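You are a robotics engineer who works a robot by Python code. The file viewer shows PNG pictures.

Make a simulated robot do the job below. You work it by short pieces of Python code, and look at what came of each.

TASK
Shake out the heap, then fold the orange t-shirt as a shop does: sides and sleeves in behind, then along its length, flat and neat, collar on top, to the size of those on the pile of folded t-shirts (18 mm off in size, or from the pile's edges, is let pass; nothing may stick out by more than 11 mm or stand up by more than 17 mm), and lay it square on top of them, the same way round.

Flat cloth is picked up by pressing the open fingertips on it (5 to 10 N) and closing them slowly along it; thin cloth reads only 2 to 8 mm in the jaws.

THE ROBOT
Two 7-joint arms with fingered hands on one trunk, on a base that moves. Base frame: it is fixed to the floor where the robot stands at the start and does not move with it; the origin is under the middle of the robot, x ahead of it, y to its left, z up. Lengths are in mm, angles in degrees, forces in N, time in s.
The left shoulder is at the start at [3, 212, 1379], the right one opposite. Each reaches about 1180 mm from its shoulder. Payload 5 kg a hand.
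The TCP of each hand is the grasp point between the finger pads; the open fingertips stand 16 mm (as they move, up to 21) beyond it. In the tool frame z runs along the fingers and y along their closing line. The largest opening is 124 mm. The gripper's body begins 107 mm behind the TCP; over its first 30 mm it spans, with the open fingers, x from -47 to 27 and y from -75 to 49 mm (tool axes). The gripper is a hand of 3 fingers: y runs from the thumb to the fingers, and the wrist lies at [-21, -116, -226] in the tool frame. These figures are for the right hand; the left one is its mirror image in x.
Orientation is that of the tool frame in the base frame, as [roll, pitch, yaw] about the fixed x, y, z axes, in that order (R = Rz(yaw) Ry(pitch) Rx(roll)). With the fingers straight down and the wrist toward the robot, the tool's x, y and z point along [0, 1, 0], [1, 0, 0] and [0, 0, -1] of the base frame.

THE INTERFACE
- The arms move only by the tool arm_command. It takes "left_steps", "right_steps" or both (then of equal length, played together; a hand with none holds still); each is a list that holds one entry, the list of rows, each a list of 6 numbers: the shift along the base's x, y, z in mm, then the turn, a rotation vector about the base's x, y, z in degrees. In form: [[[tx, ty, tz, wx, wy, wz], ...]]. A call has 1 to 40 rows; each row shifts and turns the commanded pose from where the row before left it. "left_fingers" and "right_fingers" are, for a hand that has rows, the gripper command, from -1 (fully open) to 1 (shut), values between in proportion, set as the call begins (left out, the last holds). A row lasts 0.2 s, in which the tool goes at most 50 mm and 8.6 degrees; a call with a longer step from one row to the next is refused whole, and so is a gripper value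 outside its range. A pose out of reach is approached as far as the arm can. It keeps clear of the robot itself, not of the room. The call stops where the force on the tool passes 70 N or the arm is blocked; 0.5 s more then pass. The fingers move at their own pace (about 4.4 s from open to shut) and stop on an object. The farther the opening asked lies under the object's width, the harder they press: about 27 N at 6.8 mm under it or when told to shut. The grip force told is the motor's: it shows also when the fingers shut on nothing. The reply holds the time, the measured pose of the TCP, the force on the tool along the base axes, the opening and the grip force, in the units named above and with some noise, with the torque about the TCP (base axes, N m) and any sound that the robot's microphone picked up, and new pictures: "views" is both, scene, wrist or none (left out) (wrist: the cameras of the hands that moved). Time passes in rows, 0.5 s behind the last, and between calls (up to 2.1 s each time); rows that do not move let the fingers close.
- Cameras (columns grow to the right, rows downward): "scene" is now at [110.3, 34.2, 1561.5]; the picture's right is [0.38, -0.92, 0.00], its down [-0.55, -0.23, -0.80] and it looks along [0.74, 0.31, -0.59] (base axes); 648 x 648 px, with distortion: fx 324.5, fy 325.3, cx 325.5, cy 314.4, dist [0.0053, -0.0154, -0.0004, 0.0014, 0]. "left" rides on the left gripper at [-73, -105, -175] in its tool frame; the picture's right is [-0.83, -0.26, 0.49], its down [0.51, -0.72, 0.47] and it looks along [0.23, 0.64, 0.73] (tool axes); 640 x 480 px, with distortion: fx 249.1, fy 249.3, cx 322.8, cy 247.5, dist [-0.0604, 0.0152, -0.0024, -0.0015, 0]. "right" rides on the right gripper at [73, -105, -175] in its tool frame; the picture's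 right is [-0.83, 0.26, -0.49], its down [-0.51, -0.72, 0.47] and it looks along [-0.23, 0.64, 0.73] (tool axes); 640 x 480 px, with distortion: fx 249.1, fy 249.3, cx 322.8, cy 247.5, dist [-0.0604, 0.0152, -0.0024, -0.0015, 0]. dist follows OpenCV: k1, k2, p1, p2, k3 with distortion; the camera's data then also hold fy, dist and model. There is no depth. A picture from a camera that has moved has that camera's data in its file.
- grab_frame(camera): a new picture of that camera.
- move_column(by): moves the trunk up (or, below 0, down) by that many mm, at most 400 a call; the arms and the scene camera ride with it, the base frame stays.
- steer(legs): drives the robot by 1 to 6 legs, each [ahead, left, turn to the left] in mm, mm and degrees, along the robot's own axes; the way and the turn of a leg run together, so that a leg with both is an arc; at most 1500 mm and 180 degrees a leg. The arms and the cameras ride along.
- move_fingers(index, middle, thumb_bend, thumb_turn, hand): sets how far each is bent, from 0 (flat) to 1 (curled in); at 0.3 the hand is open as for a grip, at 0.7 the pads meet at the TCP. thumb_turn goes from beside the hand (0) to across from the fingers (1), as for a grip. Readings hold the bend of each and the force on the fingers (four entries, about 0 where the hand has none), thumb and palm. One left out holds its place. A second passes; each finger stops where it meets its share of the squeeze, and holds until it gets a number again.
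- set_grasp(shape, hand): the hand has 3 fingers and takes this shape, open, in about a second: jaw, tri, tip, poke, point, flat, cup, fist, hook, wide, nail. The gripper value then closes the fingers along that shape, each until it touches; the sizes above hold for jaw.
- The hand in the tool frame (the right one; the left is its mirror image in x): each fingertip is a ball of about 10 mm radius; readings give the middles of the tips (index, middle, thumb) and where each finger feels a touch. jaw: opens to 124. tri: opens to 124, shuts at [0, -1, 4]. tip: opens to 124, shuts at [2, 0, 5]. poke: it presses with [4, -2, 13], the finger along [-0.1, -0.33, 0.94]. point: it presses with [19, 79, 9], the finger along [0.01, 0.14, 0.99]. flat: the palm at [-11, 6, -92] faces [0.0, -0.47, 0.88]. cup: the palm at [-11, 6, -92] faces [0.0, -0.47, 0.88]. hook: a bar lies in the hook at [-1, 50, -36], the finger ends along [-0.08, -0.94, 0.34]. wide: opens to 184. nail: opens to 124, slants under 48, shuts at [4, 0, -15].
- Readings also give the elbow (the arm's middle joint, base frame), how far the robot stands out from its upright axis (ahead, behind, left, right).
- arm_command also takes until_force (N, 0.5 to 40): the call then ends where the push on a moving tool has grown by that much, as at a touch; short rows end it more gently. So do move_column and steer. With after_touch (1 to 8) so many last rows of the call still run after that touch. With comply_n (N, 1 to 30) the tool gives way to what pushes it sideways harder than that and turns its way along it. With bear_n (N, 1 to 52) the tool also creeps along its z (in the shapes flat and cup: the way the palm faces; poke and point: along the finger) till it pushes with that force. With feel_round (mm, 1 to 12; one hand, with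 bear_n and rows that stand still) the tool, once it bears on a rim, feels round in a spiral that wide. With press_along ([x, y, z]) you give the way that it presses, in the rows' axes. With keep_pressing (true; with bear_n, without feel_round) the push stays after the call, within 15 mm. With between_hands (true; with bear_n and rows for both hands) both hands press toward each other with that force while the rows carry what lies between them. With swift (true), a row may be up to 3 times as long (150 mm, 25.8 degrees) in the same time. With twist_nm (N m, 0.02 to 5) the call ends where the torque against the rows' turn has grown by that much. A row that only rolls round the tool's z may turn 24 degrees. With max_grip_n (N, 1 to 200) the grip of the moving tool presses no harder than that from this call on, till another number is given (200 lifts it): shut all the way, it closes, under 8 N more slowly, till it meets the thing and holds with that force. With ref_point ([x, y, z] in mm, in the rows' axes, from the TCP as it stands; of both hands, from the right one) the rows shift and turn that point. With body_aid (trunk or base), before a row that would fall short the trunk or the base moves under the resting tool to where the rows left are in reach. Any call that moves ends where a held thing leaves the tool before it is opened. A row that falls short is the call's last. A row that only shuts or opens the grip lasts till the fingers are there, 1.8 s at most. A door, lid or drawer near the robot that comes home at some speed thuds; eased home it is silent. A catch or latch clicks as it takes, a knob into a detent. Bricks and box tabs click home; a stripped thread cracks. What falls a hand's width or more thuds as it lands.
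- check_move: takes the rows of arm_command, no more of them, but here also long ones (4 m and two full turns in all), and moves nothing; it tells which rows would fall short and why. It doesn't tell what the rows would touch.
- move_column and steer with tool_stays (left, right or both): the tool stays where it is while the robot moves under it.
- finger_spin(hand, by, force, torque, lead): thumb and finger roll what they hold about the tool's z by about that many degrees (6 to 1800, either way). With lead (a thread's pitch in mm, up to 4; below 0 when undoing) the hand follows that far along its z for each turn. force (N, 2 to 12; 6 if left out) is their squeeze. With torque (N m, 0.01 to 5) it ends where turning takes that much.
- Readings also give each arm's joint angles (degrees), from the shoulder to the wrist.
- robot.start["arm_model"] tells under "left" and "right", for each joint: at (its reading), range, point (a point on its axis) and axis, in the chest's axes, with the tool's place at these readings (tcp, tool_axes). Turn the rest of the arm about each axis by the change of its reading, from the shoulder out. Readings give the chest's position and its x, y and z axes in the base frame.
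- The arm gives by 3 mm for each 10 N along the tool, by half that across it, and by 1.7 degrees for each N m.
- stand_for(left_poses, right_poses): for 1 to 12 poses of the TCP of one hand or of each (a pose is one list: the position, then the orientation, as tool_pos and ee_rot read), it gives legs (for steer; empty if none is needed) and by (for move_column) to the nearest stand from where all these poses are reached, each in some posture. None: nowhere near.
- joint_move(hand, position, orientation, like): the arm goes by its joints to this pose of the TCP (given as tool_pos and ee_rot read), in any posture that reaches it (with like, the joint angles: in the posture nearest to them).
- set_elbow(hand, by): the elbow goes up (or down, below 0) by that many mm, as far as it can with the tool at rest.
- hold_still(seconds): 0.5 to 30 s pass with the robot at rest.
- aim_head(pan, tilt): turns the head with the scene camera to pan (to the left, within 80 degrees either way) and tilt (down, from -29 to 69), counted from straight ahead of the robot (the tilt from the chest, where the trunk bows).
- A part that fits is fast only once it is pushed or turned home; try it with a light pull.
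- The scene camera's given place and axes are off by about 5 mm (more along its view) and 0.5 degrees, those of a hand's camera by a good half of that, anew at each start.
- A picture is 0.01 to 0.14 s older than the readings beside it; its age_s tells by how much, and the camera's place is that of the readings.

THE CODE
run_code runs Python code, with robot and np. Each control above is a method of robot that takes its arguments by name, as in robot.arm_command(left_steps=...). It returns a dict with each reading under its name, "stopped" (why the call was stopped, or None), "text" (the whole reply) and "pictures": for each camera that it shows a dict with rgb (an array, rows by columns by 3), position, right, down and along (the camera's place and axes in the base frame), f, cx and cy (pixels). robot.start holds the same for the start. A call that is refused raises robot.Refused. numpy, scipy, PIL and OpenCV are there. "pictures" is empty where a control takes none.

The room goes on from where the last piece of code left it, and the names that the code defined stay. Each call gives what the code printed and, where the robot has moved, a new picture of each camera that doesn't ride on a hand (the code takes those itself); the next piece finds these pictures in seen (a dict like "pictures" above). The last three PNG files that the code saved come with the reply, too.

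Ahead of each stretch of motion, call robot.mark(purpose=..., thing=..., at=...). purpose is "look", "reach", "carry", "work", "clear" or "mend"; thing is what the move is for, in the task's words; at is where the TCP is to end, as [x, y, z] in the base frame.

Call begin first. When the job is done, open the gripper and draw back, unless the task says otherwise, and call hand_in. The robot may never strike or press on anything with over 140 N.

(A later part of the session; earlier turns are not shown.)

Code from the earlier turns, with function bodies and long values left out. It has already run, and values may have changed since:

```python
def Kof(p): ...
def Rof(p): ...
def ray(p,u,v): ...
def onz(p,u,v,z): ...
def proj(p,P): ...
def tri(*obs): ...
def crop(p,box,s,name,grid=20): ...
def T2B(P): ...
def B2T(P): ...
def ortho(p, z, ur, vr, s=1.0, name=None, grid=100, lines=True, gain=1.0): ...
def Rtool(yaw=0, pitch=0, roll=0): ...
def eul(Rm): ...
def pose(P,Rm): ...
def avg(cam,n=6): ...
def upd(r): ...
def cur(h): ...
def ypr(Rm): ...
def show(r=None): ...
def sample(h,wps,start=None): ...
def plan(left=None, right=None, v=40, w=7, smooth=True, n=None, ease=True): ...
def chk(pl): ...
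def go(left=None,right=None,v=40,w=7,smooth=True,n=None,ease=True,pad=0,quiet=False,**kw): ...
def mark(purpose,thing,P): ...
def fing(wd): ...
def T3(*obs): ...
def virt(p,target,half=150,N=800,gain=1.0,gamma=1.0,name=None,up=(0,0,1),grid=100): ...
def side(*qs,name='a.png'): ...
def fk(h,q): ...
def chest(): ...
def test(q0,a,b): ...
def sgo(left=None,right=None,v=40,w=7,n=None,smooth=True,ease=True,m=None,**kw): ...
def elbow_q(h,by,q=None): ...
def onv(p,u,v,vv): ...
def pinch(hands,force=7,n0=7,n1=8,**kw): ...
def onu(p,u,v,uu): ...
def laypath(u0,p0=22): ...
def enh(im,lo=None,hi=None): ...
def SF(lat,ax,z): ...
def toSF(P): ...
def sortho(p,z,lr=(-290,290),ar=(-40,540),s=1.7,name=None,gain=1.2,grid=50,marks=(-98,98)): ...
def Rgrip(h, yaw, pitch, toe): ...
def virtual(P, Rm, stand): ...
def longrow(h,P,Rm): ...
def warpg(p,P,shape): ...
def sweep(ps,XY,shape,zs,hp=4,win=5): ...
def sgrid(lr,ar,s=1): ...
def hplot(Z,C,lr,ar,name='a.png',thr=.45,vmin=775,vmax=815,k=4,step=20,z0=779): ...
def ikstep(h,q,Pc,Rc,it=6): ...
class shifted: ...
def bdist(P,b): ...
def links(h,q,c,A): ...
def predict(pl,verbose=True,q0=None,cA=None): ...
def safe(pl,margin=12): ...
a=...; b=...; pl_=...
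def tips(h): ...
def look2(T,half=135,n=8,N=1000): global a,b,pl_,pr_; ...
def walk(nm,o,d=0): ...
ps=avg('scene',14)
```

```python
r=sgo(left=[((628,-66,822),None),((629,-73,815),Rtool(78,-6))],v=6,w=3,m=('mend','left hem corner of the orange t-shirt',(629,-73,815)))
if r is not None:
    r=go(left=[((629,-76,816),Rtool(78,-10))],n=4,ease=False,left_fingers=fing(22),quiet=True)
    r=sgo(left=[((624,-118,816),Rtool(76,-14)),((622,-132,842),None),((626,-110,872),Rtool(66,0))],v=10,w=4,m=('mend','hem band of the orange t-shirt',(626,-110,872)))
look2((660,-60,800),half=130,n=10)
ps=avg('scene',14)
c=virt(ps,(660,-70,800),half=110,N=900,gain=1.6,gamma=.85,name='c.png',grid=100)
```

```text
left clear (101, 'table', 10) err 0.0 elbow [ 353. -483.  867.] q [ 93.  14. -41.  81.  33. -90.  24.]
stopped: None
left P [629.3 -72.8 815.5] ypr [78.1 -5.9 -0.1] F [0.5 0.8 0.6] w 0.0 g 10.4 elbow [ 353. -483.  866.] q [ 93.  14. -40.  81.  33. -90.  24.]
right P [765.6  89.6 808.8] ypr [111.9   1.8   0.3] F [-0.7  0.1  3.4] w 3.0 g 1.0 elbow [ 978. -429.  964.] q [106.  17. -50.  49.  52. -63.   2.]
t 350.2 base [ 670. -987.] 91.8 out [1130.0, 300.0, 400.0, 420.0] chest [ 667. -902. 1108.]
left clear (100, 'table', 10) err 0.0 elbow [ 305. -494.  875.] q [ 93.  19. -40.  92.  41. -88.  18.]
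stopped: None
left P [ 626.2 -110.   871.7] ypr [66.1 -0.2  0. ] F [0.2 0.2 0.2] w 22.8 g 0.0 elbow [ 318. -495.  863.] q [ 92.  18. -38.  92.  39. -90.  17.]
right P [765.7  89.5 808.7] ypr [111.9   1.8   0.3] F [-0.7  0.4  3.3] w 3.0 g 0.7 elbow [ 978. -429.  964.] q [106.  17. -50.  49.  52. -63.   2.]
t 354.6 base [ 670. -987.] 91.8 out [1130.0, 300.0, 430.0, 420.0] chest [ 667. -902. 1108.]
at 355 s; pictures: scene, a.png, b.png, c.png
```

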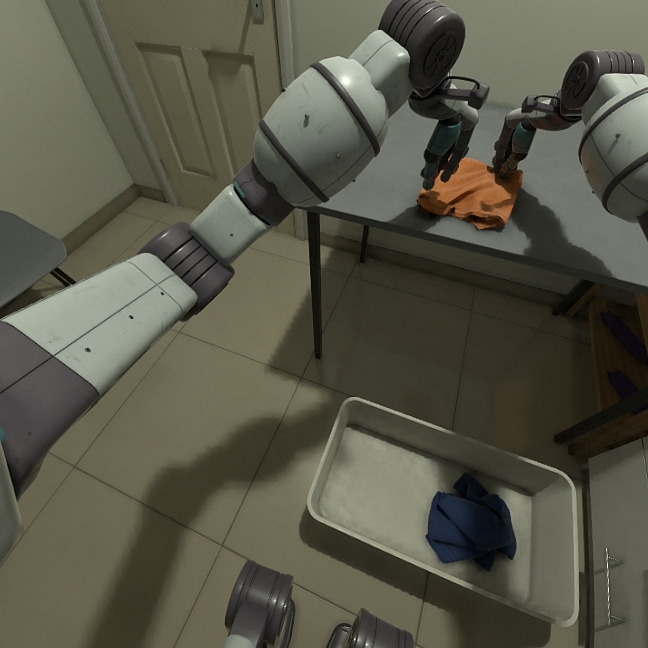

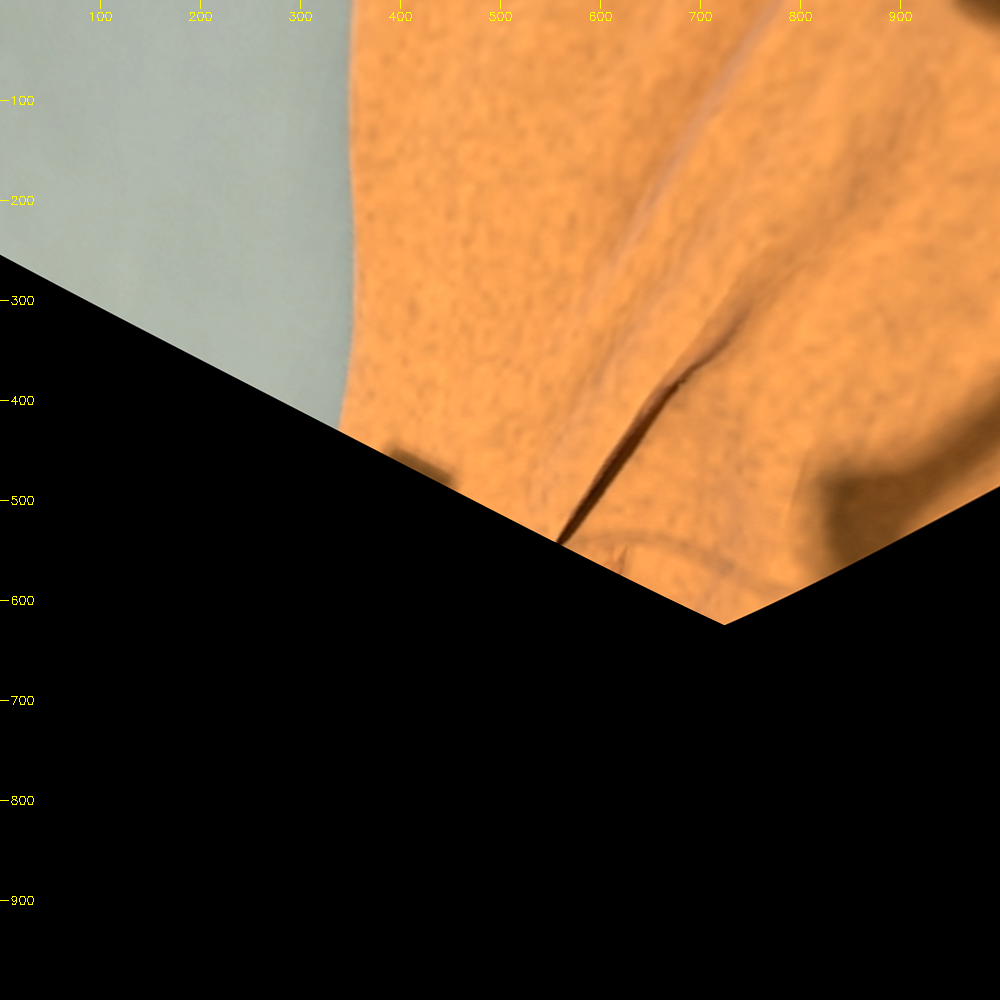

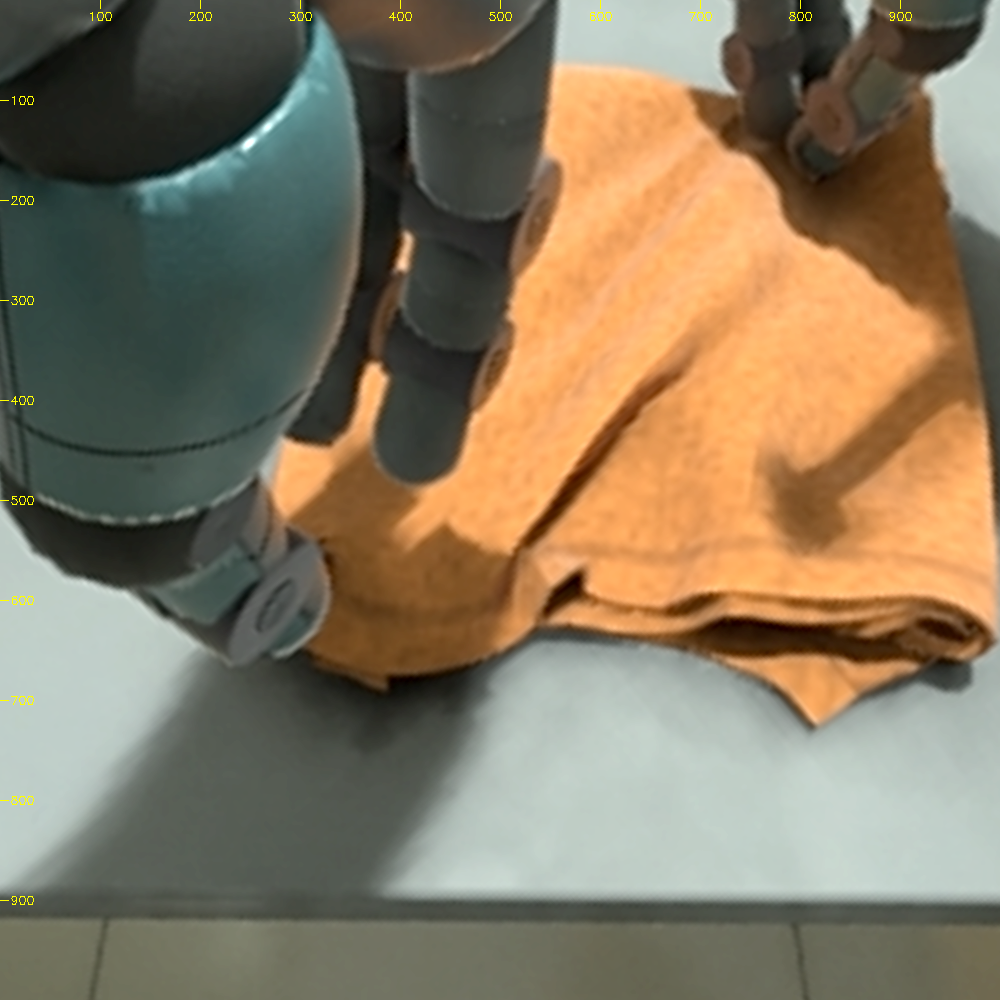

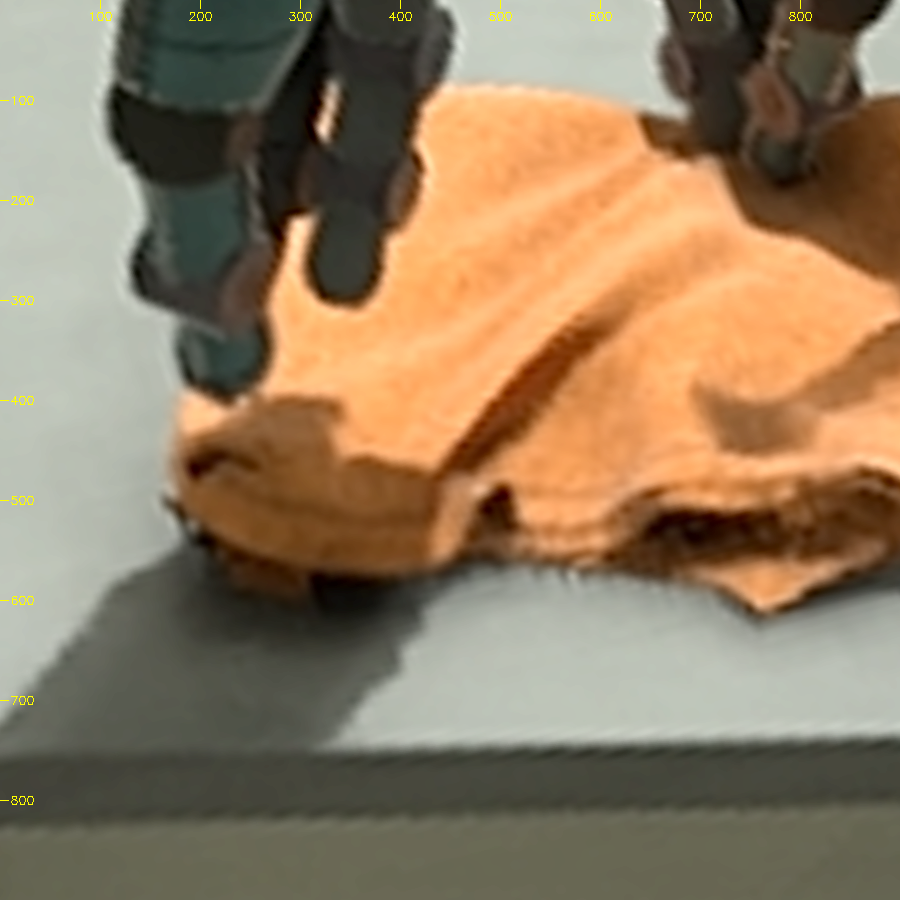

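```python
print(B2T(onz(b,818,728,783)).round(),B2T(onz(b,385,690,783)).round())
Pr,_=cur('right')
RR=Rtool(110,30); RL=Rtool(60,2)
off=B2T(RR@np.array([0,-46,3.]));Tt=np.array([739,-105,791.])-off;print(Tt)
L=[((628,-90,872),None),((636,0,862),RL),((646,58,840),None),((647,64,832),None)]
R=[((Pr[0]+2,Pr[1]-2,838),None),((768,10,872),Rtool(112,12)),((Tt[0]+3,Tt[1]+3,850),RR),((Tt[0],Tt[1],Tt[2]+14),None)]
r=sgo(left=L,right=R,v=28,w=6,m=('mend','collar tip of the orange t-shirt',tuple(Tt)),left_fingers=fing(6),right_fingers=fing(70))
print(tips('right'))
look2((700,-60,800),half=130,n=10)
ps=avg('scene',14)
c=virt(ps,(690,-70,800),half=120,N=900,gain=1.6,gamma=.85,name='c.png',grid=100)
```

```text
[ 739. -115.  783.] [ 632. -106.  783.]
[725.88791611 -68.97484559 816.59807621]
left clear (117, 'table', 10) err 0.0 elbow [ 419. -437.  949.] q [104.   5. -38.  49.  44. -69.  -7.]
right clear (95, 'table', 10) err 0.0 elbow [1119. -559.  832.] q [ 82.  34. -45. 102.  22. -52.  36.]
stopped: None
left P [646.9  64.2 831.4] ypr [59.9  2.1 -0.2] F [0.  0.4 0.3] w 5.5 g 0.2 elbow [ 421. -437.  947.] q [104.   5. -37.  49.  43. -69.  -7.]
right P [726.2 -68.7 828.9] ypr [110.3  30.1  -0.3] F [-0.4 -0.6  0.5] w 67.6 g 0.0 elbow [1118. -560.  831.] q [ 82.  34. -45. 102.  22. -52.  35.]
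t 357.0 base [ 670. -987.] 91.8 out [1110.0, 300.0, 330.0, 560.0] chest [ 667. -901. 1107.]
[[ 703.6  -33.3  847.3]
 [ 727.   -24.9  846.7]
 [ 739.6 -103.7  802.4]]
at 357 s; pictures: scene, a.png, b.png, c.png
```

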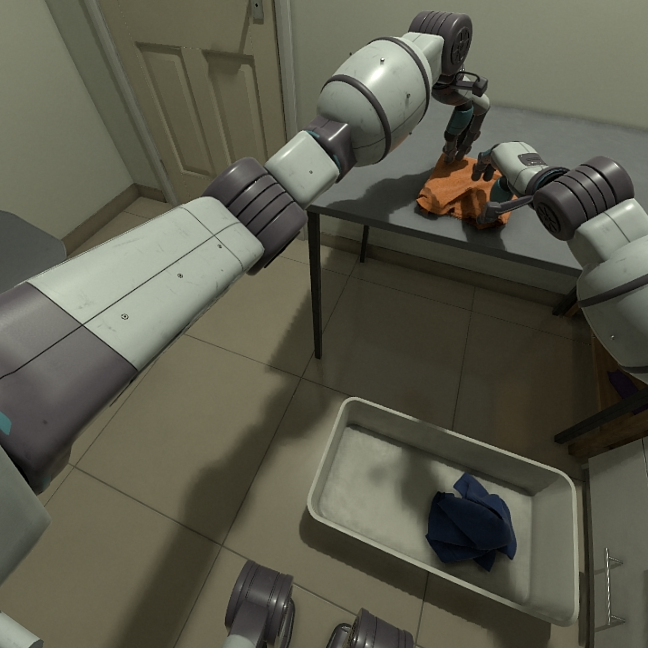

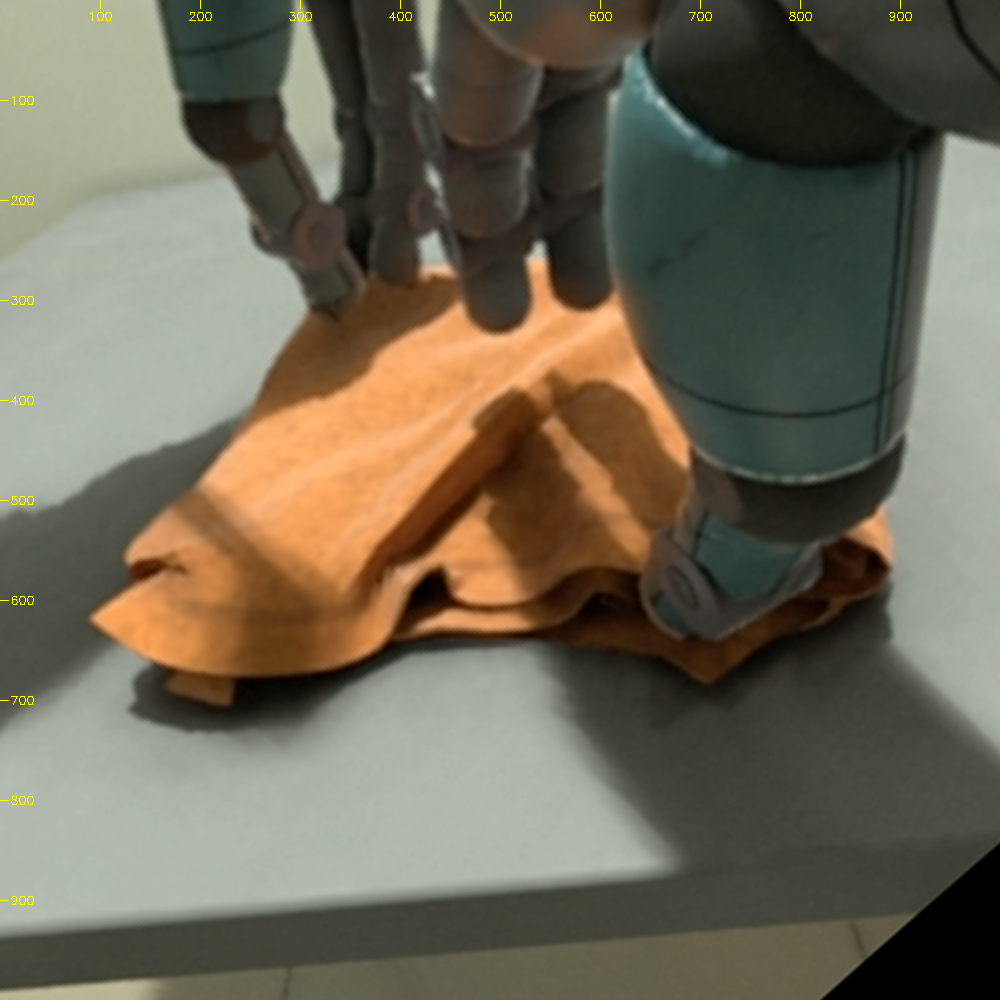

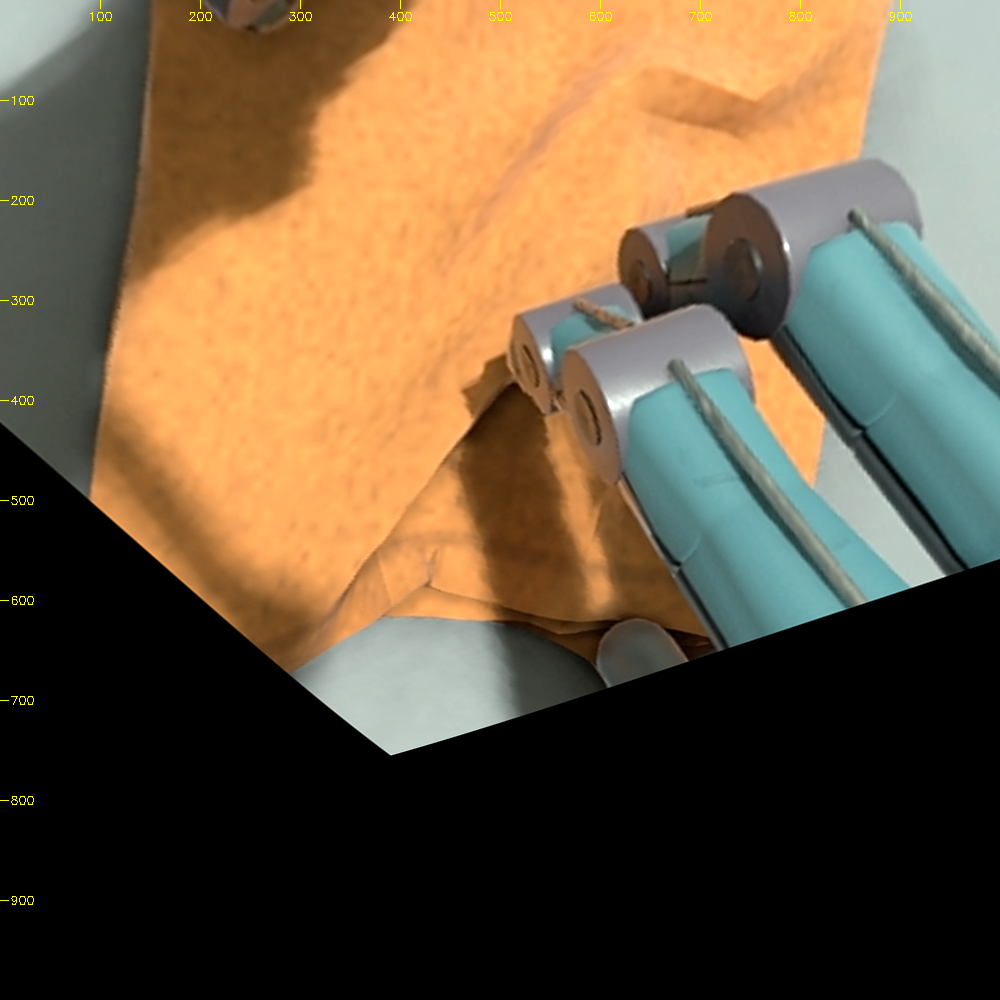

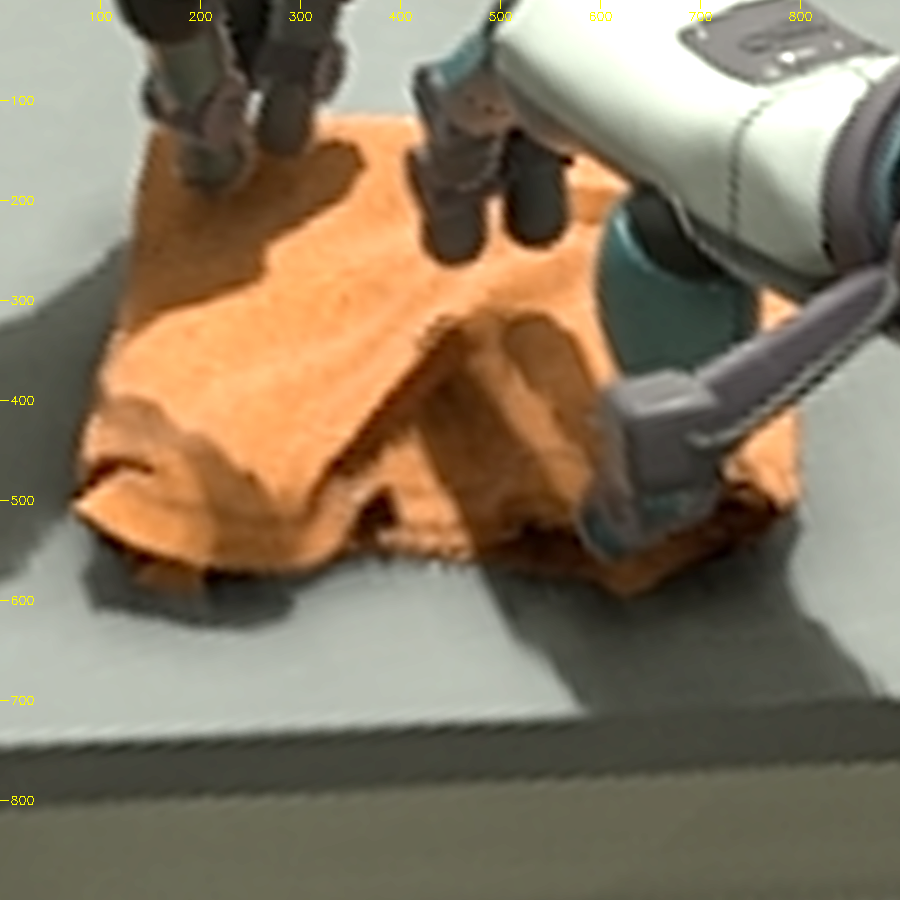

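```python
d=T2B(np.array([0,-.5,-3.]))
r=robot.arm_command(right_steps=[[list(d)+[0,0,0]]*7],until_force=3.5);show(r);print(tips('right'))
r=sgo(left=[((647,60,815),None),((647,76,814),None),((647,94,814),None)],v=7,smooth=False,ease=False,m=('mend','hem flap of the orange t-shirt',(647,94,814)))
look2((690,-60,800),half=130,n=10)
ps=avg('scene',14)
c=virt(ps,(690,-70,800),half=120,N=900,gain=1.6,gamma=.85,name='c.png',grid=100)
```

```text
stopped: stopped in row 5 (right hand): the force on the tool changed by as much as was asked; the commanded pose now lies on the row's line, as far along as the tool got
left P [647.   63.8 831.7] ypr [60.   2.1 -0.2] F [ 0.2 -0.1  0.1] w 5.5 g 0.1 elbow [ 420. -437.  946.] q [104.   5. -37.  49.  43. -69.  -7.]
right P [726.9 -70.2 821.5] ypr [110.4  30.   -0.3] F [0.  0.  1.6] w 69.3 g 0.0 elbow [1119. -562.  827.] q [ 81.  34. -45. 102.  22. -52.  35.]
t 358.5 base [ 670. -987.] 91.8 out [1110.0, 300.0, 330.0, 560.0] chest [ 667. -902. 1107.]
[[ 704.2  -34.8  839.9]
 [ 727.6  -26.3  839.2]
 [ 739.7 -104.7  795.4]]
left clear (98, 'table', 10) err 0.0 elbow [ 452. -427.  978.] q [108.   1. -37.  35.  45. -63. -14.]
stopped: None
left P [647.   93.  814.6] ypr [59.9  2.1 -0.3] F [ 0.1 -0.   0.6] w 5.5 g 0.0 elbow [ 452. -427.  977.] q [108.   1. -36.  36.  44. -63. -14.]
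right P [726.8 -69.5 821.6] ypr [110.4  30.   -0.3] F [0.4 0.2 2.9] w 70.1 g 0.1 elbow [1119. -562.  827.] q [ 81.  34. -45. 102.  22. -51.  35.]
t 360.6 base [ 670. -987.] 91.8 out [1140.0, 300.0, 290.0, 560.0] chest [ 667. -902. 1107.]
at 363 s; pictures: scene, a.png, b.png, c.png
```

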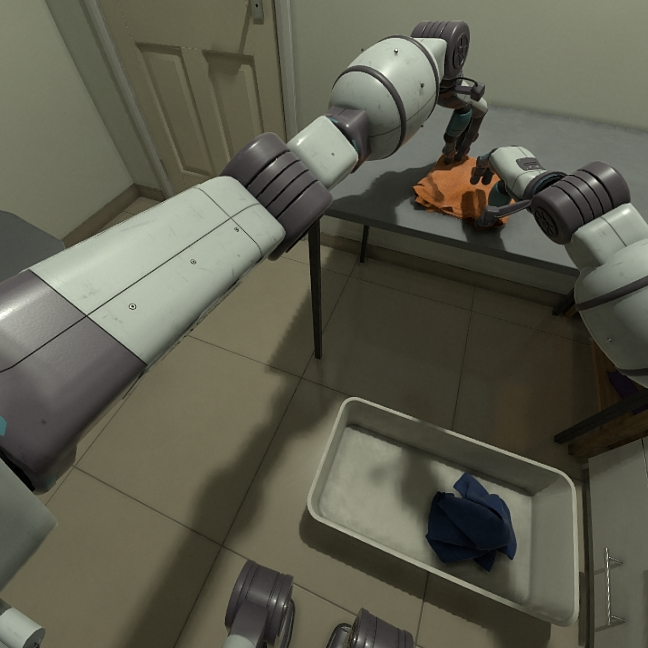

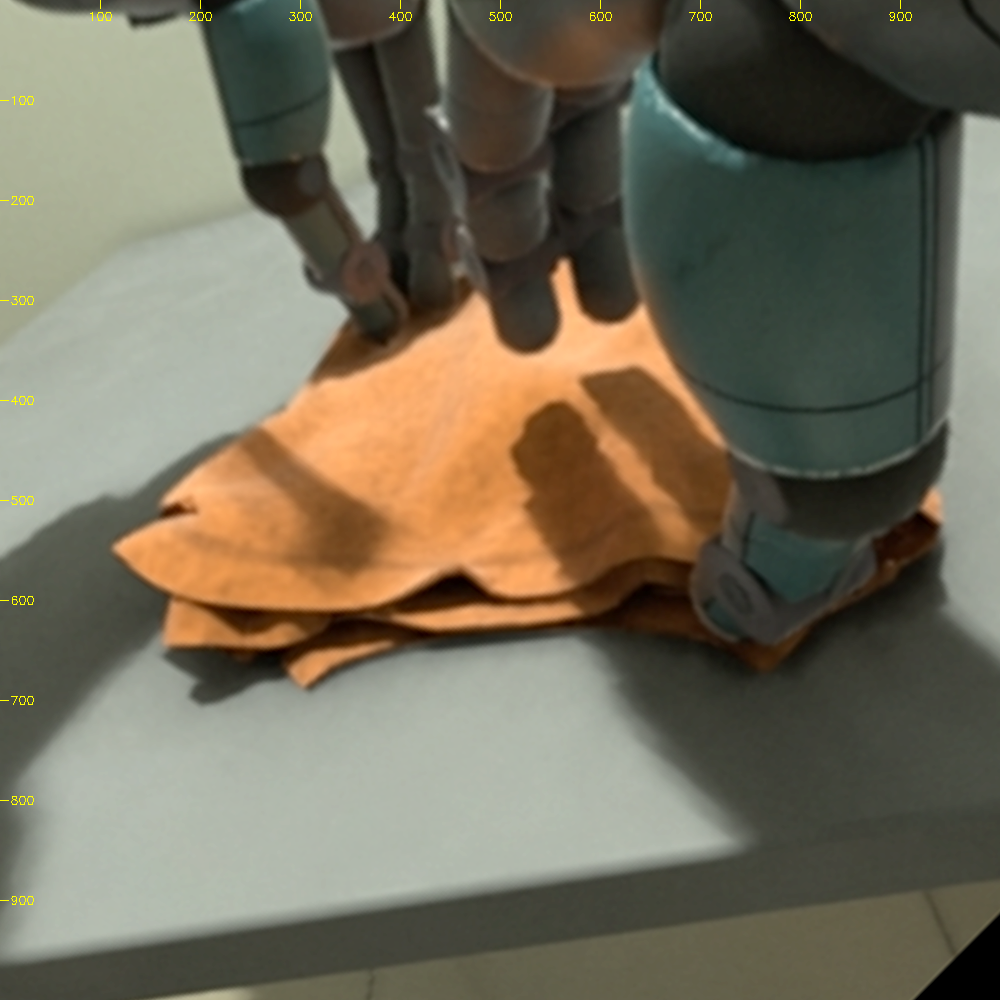

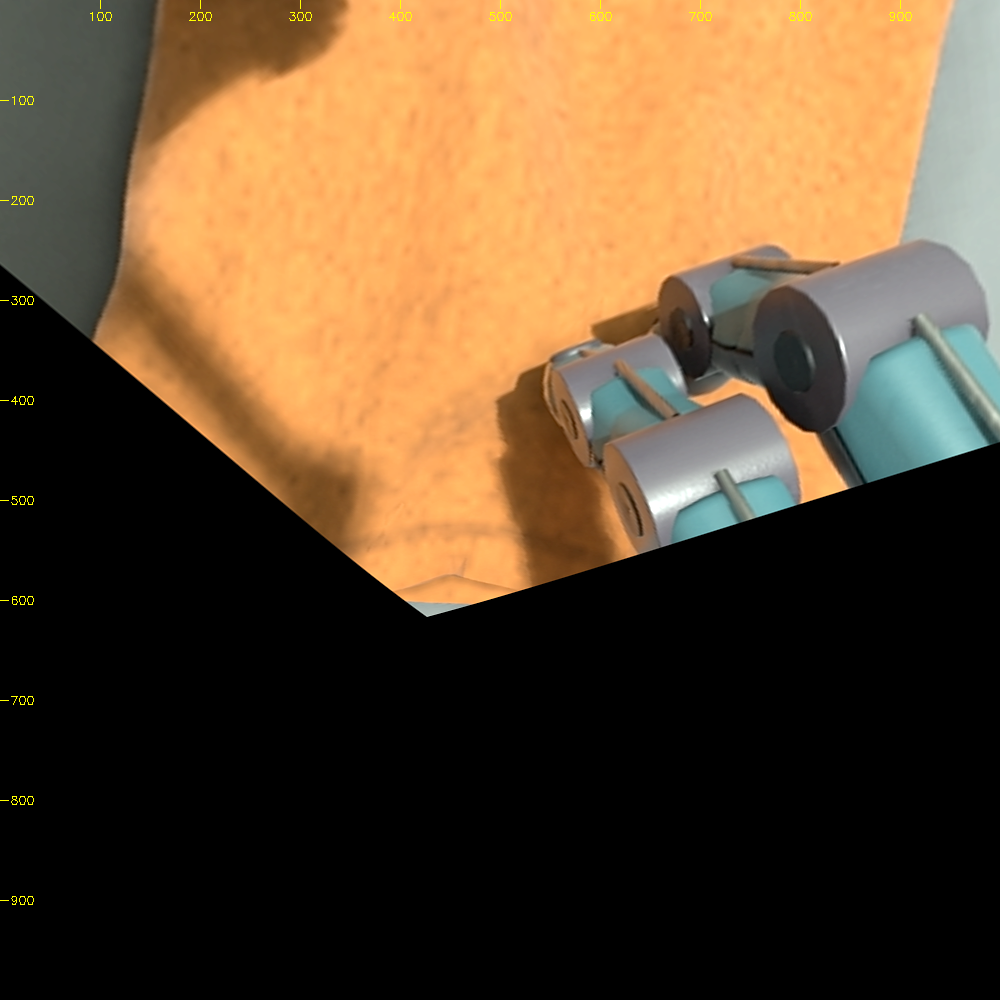

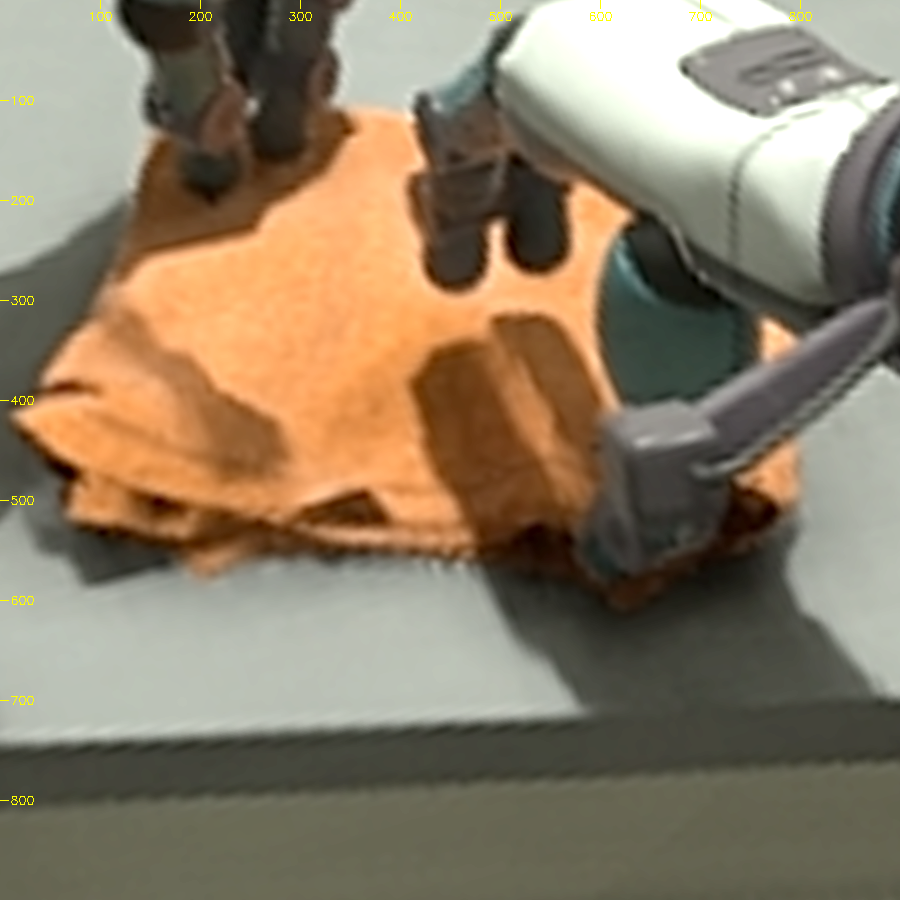

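```python
for nm,pa,pc in [('outer',(113,548),(15,415)),('inner',(165,645),(65,522)),('tipL',(308,688),(215,578)),('kink',(162,502),(42,378)),('tipR',(765,672),(622,612)),('arch',(462,570),(365,493))]:
    print(nm,T3((a,*pa),(c,*pc)),[B2T(onz(a,*pa,z)).round()[:2] for z in (783,800,815)])
print(B2T(np.array(a['position'])).round(),B2T(np.array(c['position'])).round())
ortho(pl_,806,(560,860),(-120,150),s=3,name='b.png',grid=20,gain=1.3)
```

```text
outer (array([573.6, -42.3, 800. ]), [0.3, 0.3]) [array([553., -10.]), array([573., -42.]), array([592., -69.])]
inner (array([586.1, -62. , 776.9]), [0.1, 0.1]) [array([592., -71.]), array([608., -95.]), array([ 622., -116.])]
tipL (array([626.2, -74.4, 763.6]), [1.2, 1.2]) [array([639., -99.]), array([ 649., -120.]), array([ 657., -138.])]
kink (array([580.1, -18.4, 798.3]), [1.4, 1.4]) [array([561.,  16.]), array([581., -19.]), array([598., -49.])]
tipR (array([ 737.8, -109.5,  772.4]), [5.8, 5.8]) [array([ 742., -121.]), array([ 739., -139.]), array([ 737., -154.])]
arch (array([668.8, -33.5, 763. ]), [0.4, 0.4]) [array([675., -63.]), array([681., -88.]), array([ 686., -110.])]
[ 719. -263.  920.] [ 637. -738. 1226.]
at 363 s; pictures: b.png
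```

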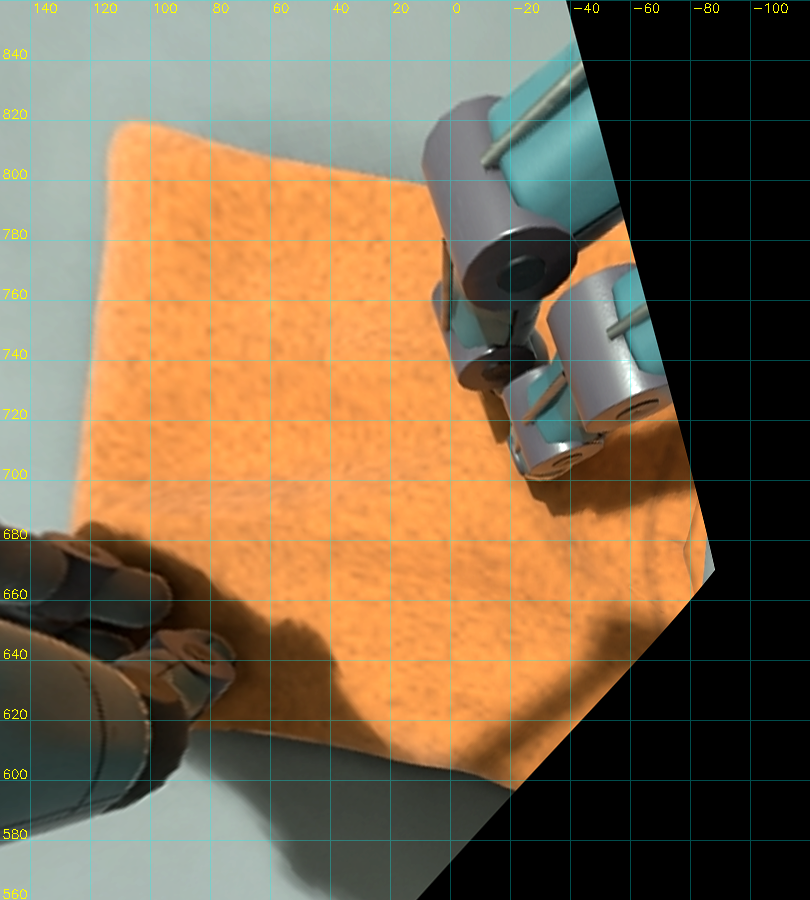

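```python
RL=Rtool(62,10)
L=[((648,92,836),None),((700,66,842),RL),((722,62,832),None)]
r=sgo(left=L,v=20,w=5,m=('mend','hem flap of the orange t-shirt',(727,86,814)))
if r is not None:
    r=sgo(left=[((722,62,814),None),((727,86,814),None)],v=7,smooth=False,ease=False)
look2((690,-60,800),half=130,n=10)
ps=avg('scene',14)
c=virt(ps,(690,-70,800),half=120,N=900,gain=1.6,gamma=.85,name='c.png',grid=100)
```

```text
left clear (109, 'table', 10) err 0.0 elbow [ 443. -447.  917.] q [100.   3. -39.  55.  37. -62.   1.]
stopped: None
left P [721.8  63.2 831. ] ypr [62.1 10.2  0.1] F [ 0.1  0.1 -0.2] w 5.5 g 0.1 elbow [ 446. -448.  915.] q [100.   2. -38.  55.  36. -62.   1.]
right P [726.7 -69.5 821.5] ypr [110.4  29.9  -0.5] F [ 0.4 -0.   2.5] w 69.7 g 0.1 elbow [1119. -562.  827.] q [ 81.  34. -45. 102.  22. -52.  35.]
t 364.5 base [ 670. -987.] 91.8 out [1110.0, 300.0, 300.0, 560.0] chest [ 667. -902. 1107.]
left clear (96, 'table', 10) err 0.0 elbow [ 467. -441.  933.] q [102.  -0. -38.  46.  37. -58.  -3.]
stopped: None
left P [726.9  85.6 814.5] ypr [62.  10.2  0.1] F [0.1 0.3 0.1] w 5.5 g 0.1 elbow [ 463. -440.  933.] q [103.   0. -39.  46.  38. -57.  -2.]
right P [726.8 -69.5 821.4] ypr [110.4  29.9  -0.5] F [ 0.4 -0.1  2.7] w 69.7 g 0.1 elbow [1119. -562.  827.] q [ 81.  34. -45. 102.  22. -52.  35.]
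t 366.2 base [ 670. -987.] 91.8 out [1130.0, 300.0, 290.0, 560.0] chest [ 667. -902. 1107.]
at 366 s; pictures: scene, a.png, b.png, c.png
```

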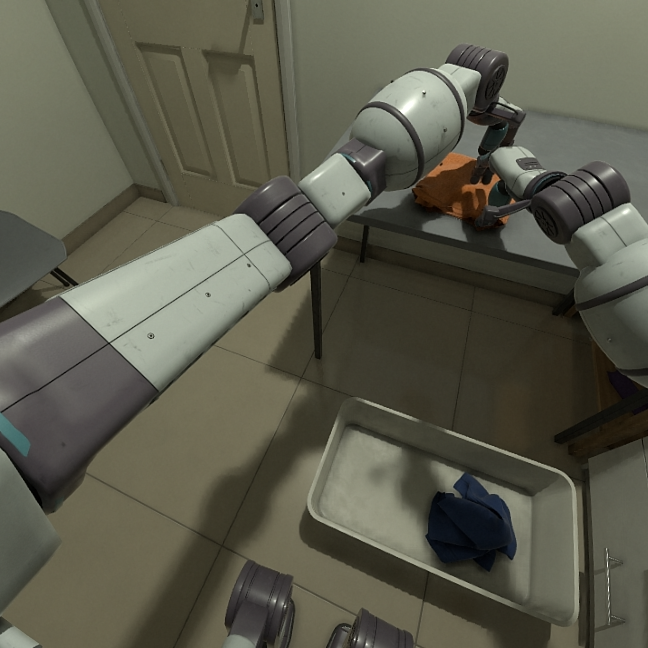

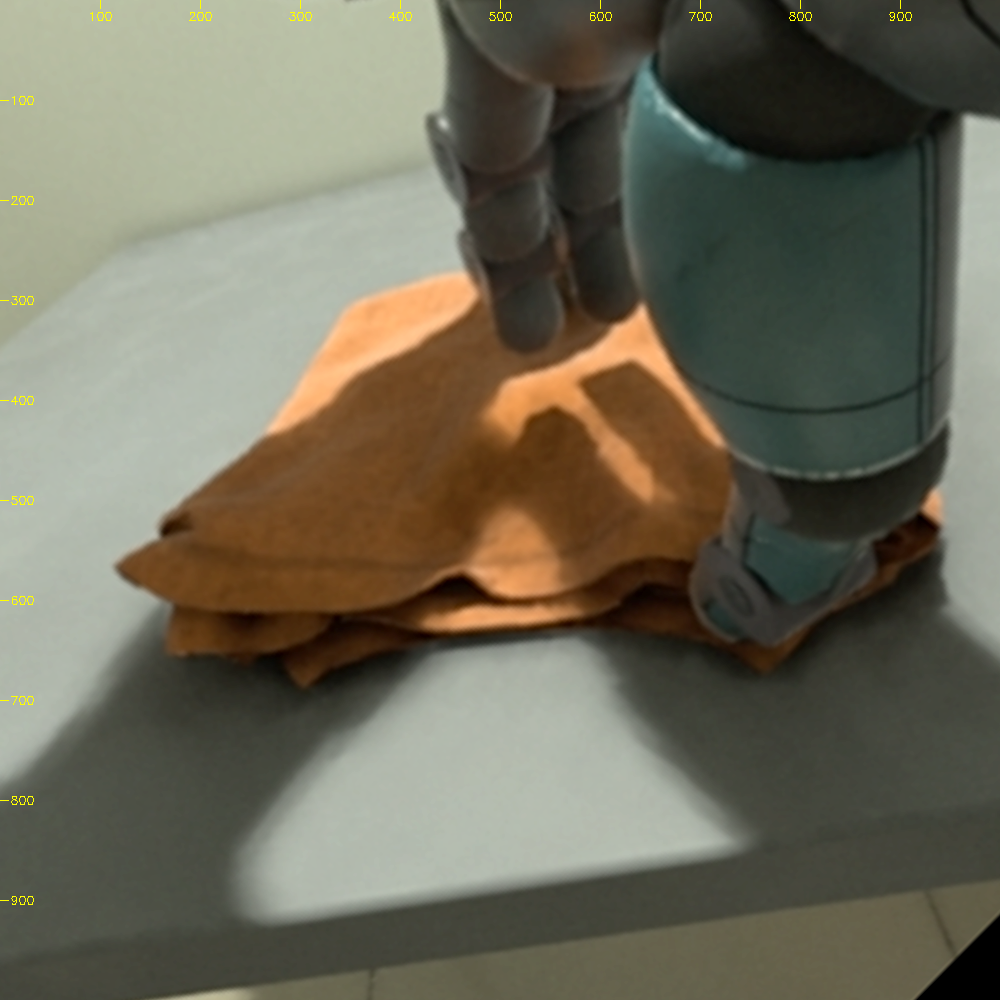

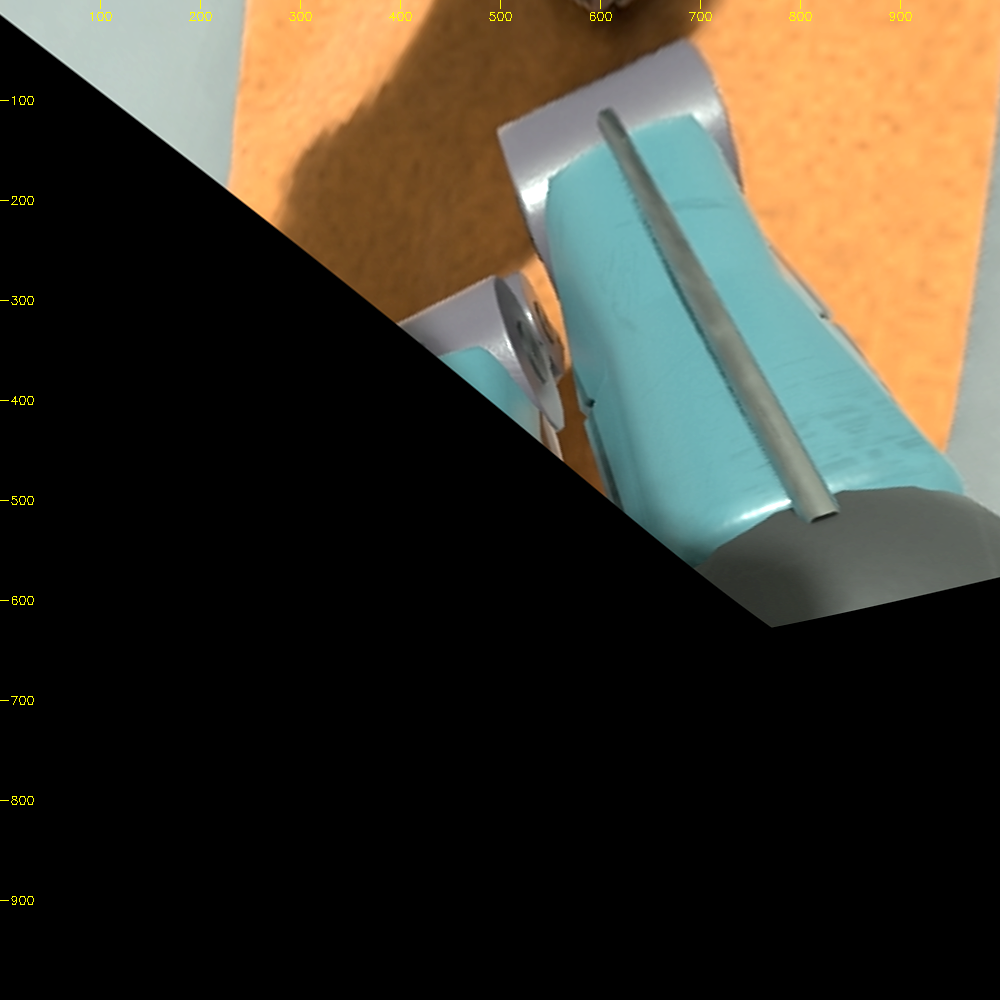

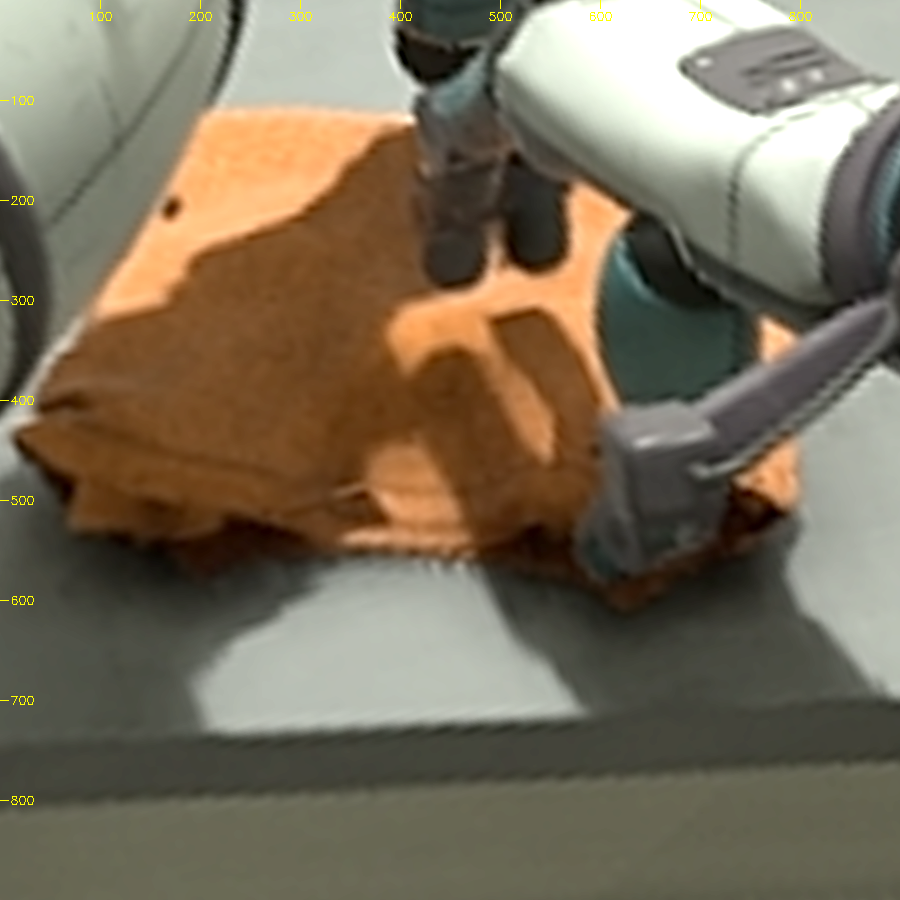

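```python
Pr,_=cur('right')
r=go(right=[((Pr[0],Pr[1]-1,Pr[2]+7),None),((Pr[0],Pr[1]-7,Pr[2]+6),None)],n=3,ease=False,smooth=False,quiet=True)
r=robot.arm_command(right_steps=[[[0,0,-2.5,0,0,0]]*6],until_force=4);show(r);print(tips('right'))
r=sgo(left=[((727,85,812),None),((731,106,812),None)],v=6,smooth=False,ease=False)
look2((690,-60,800),half=130,n=10)
ps=avg('scene',14)
c=virt(ps,(690,-70,800),half=120,N=900,gain=1.6,gamma=.85,name='c.png',grid=100)
```

```text
stopped: stopped in row 5 (right hand): the force on the tool changed by as much as was asked; the commanded pose now lies on the row's line, as far along as the tool got
left P [727.5  85.2 814.6] ypr [62.1 10.2  0.1] F [0.3 0.2 0.1] w 5.5 g 0.1 elbow [ 465. -440.  933.] q [103.   0. -39.  46.  38. -57.  -2.]
right P [726.4 -77.  821. ] ypr [110.4  29.9  -0.5] F [ 0.3 -0.2  1.9] w 69.2 g 0.0 elbow [1120. -565.  824.] q [ 81.  35. -45. 103.  21. -52.  36.]
t 368.7 base [ 670. -987.] 91.8 out [1130.0, 300.0, 290.0, 560.0] chest [ 667. -902. 1107.]
[[ 703.7  -41.5  839.3]
 [ 727.1  -33.   838.7]
 [ 740.2 -112.5  795.4]]
left clear (94, 'table', 10) err 0.0 elbow [ 487. -432.  961.] q [106.  -3. -38.  37.  39. -54.  -6.]
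stopped: None
left P [731.3 105.8 812.5] ypr [62.  10.2  0.1] F [0.3 0.2 0.1] w 5.5 g 0.0 elbow [ 481. -430.  965.] q [107.  -2. -42.  37.  43. -53.  -5.]
right P [726.3 -77.  821.7] ypr [110.4  30.   -0.3] F [0.6 0.3 2.8] w 71.8 g 0.1 elbow [1120. -565.  824.] q [ 81.  35. -45. 103.  22. -52.  36.]
t 370.1 base [ 670. -987.] 91.8 out [1150.0, 300.0, 290.0, 560.0] chest [ 667. -902. 1107.]
at 370 s; pictures: scene, a.png, b.png, c.png
```

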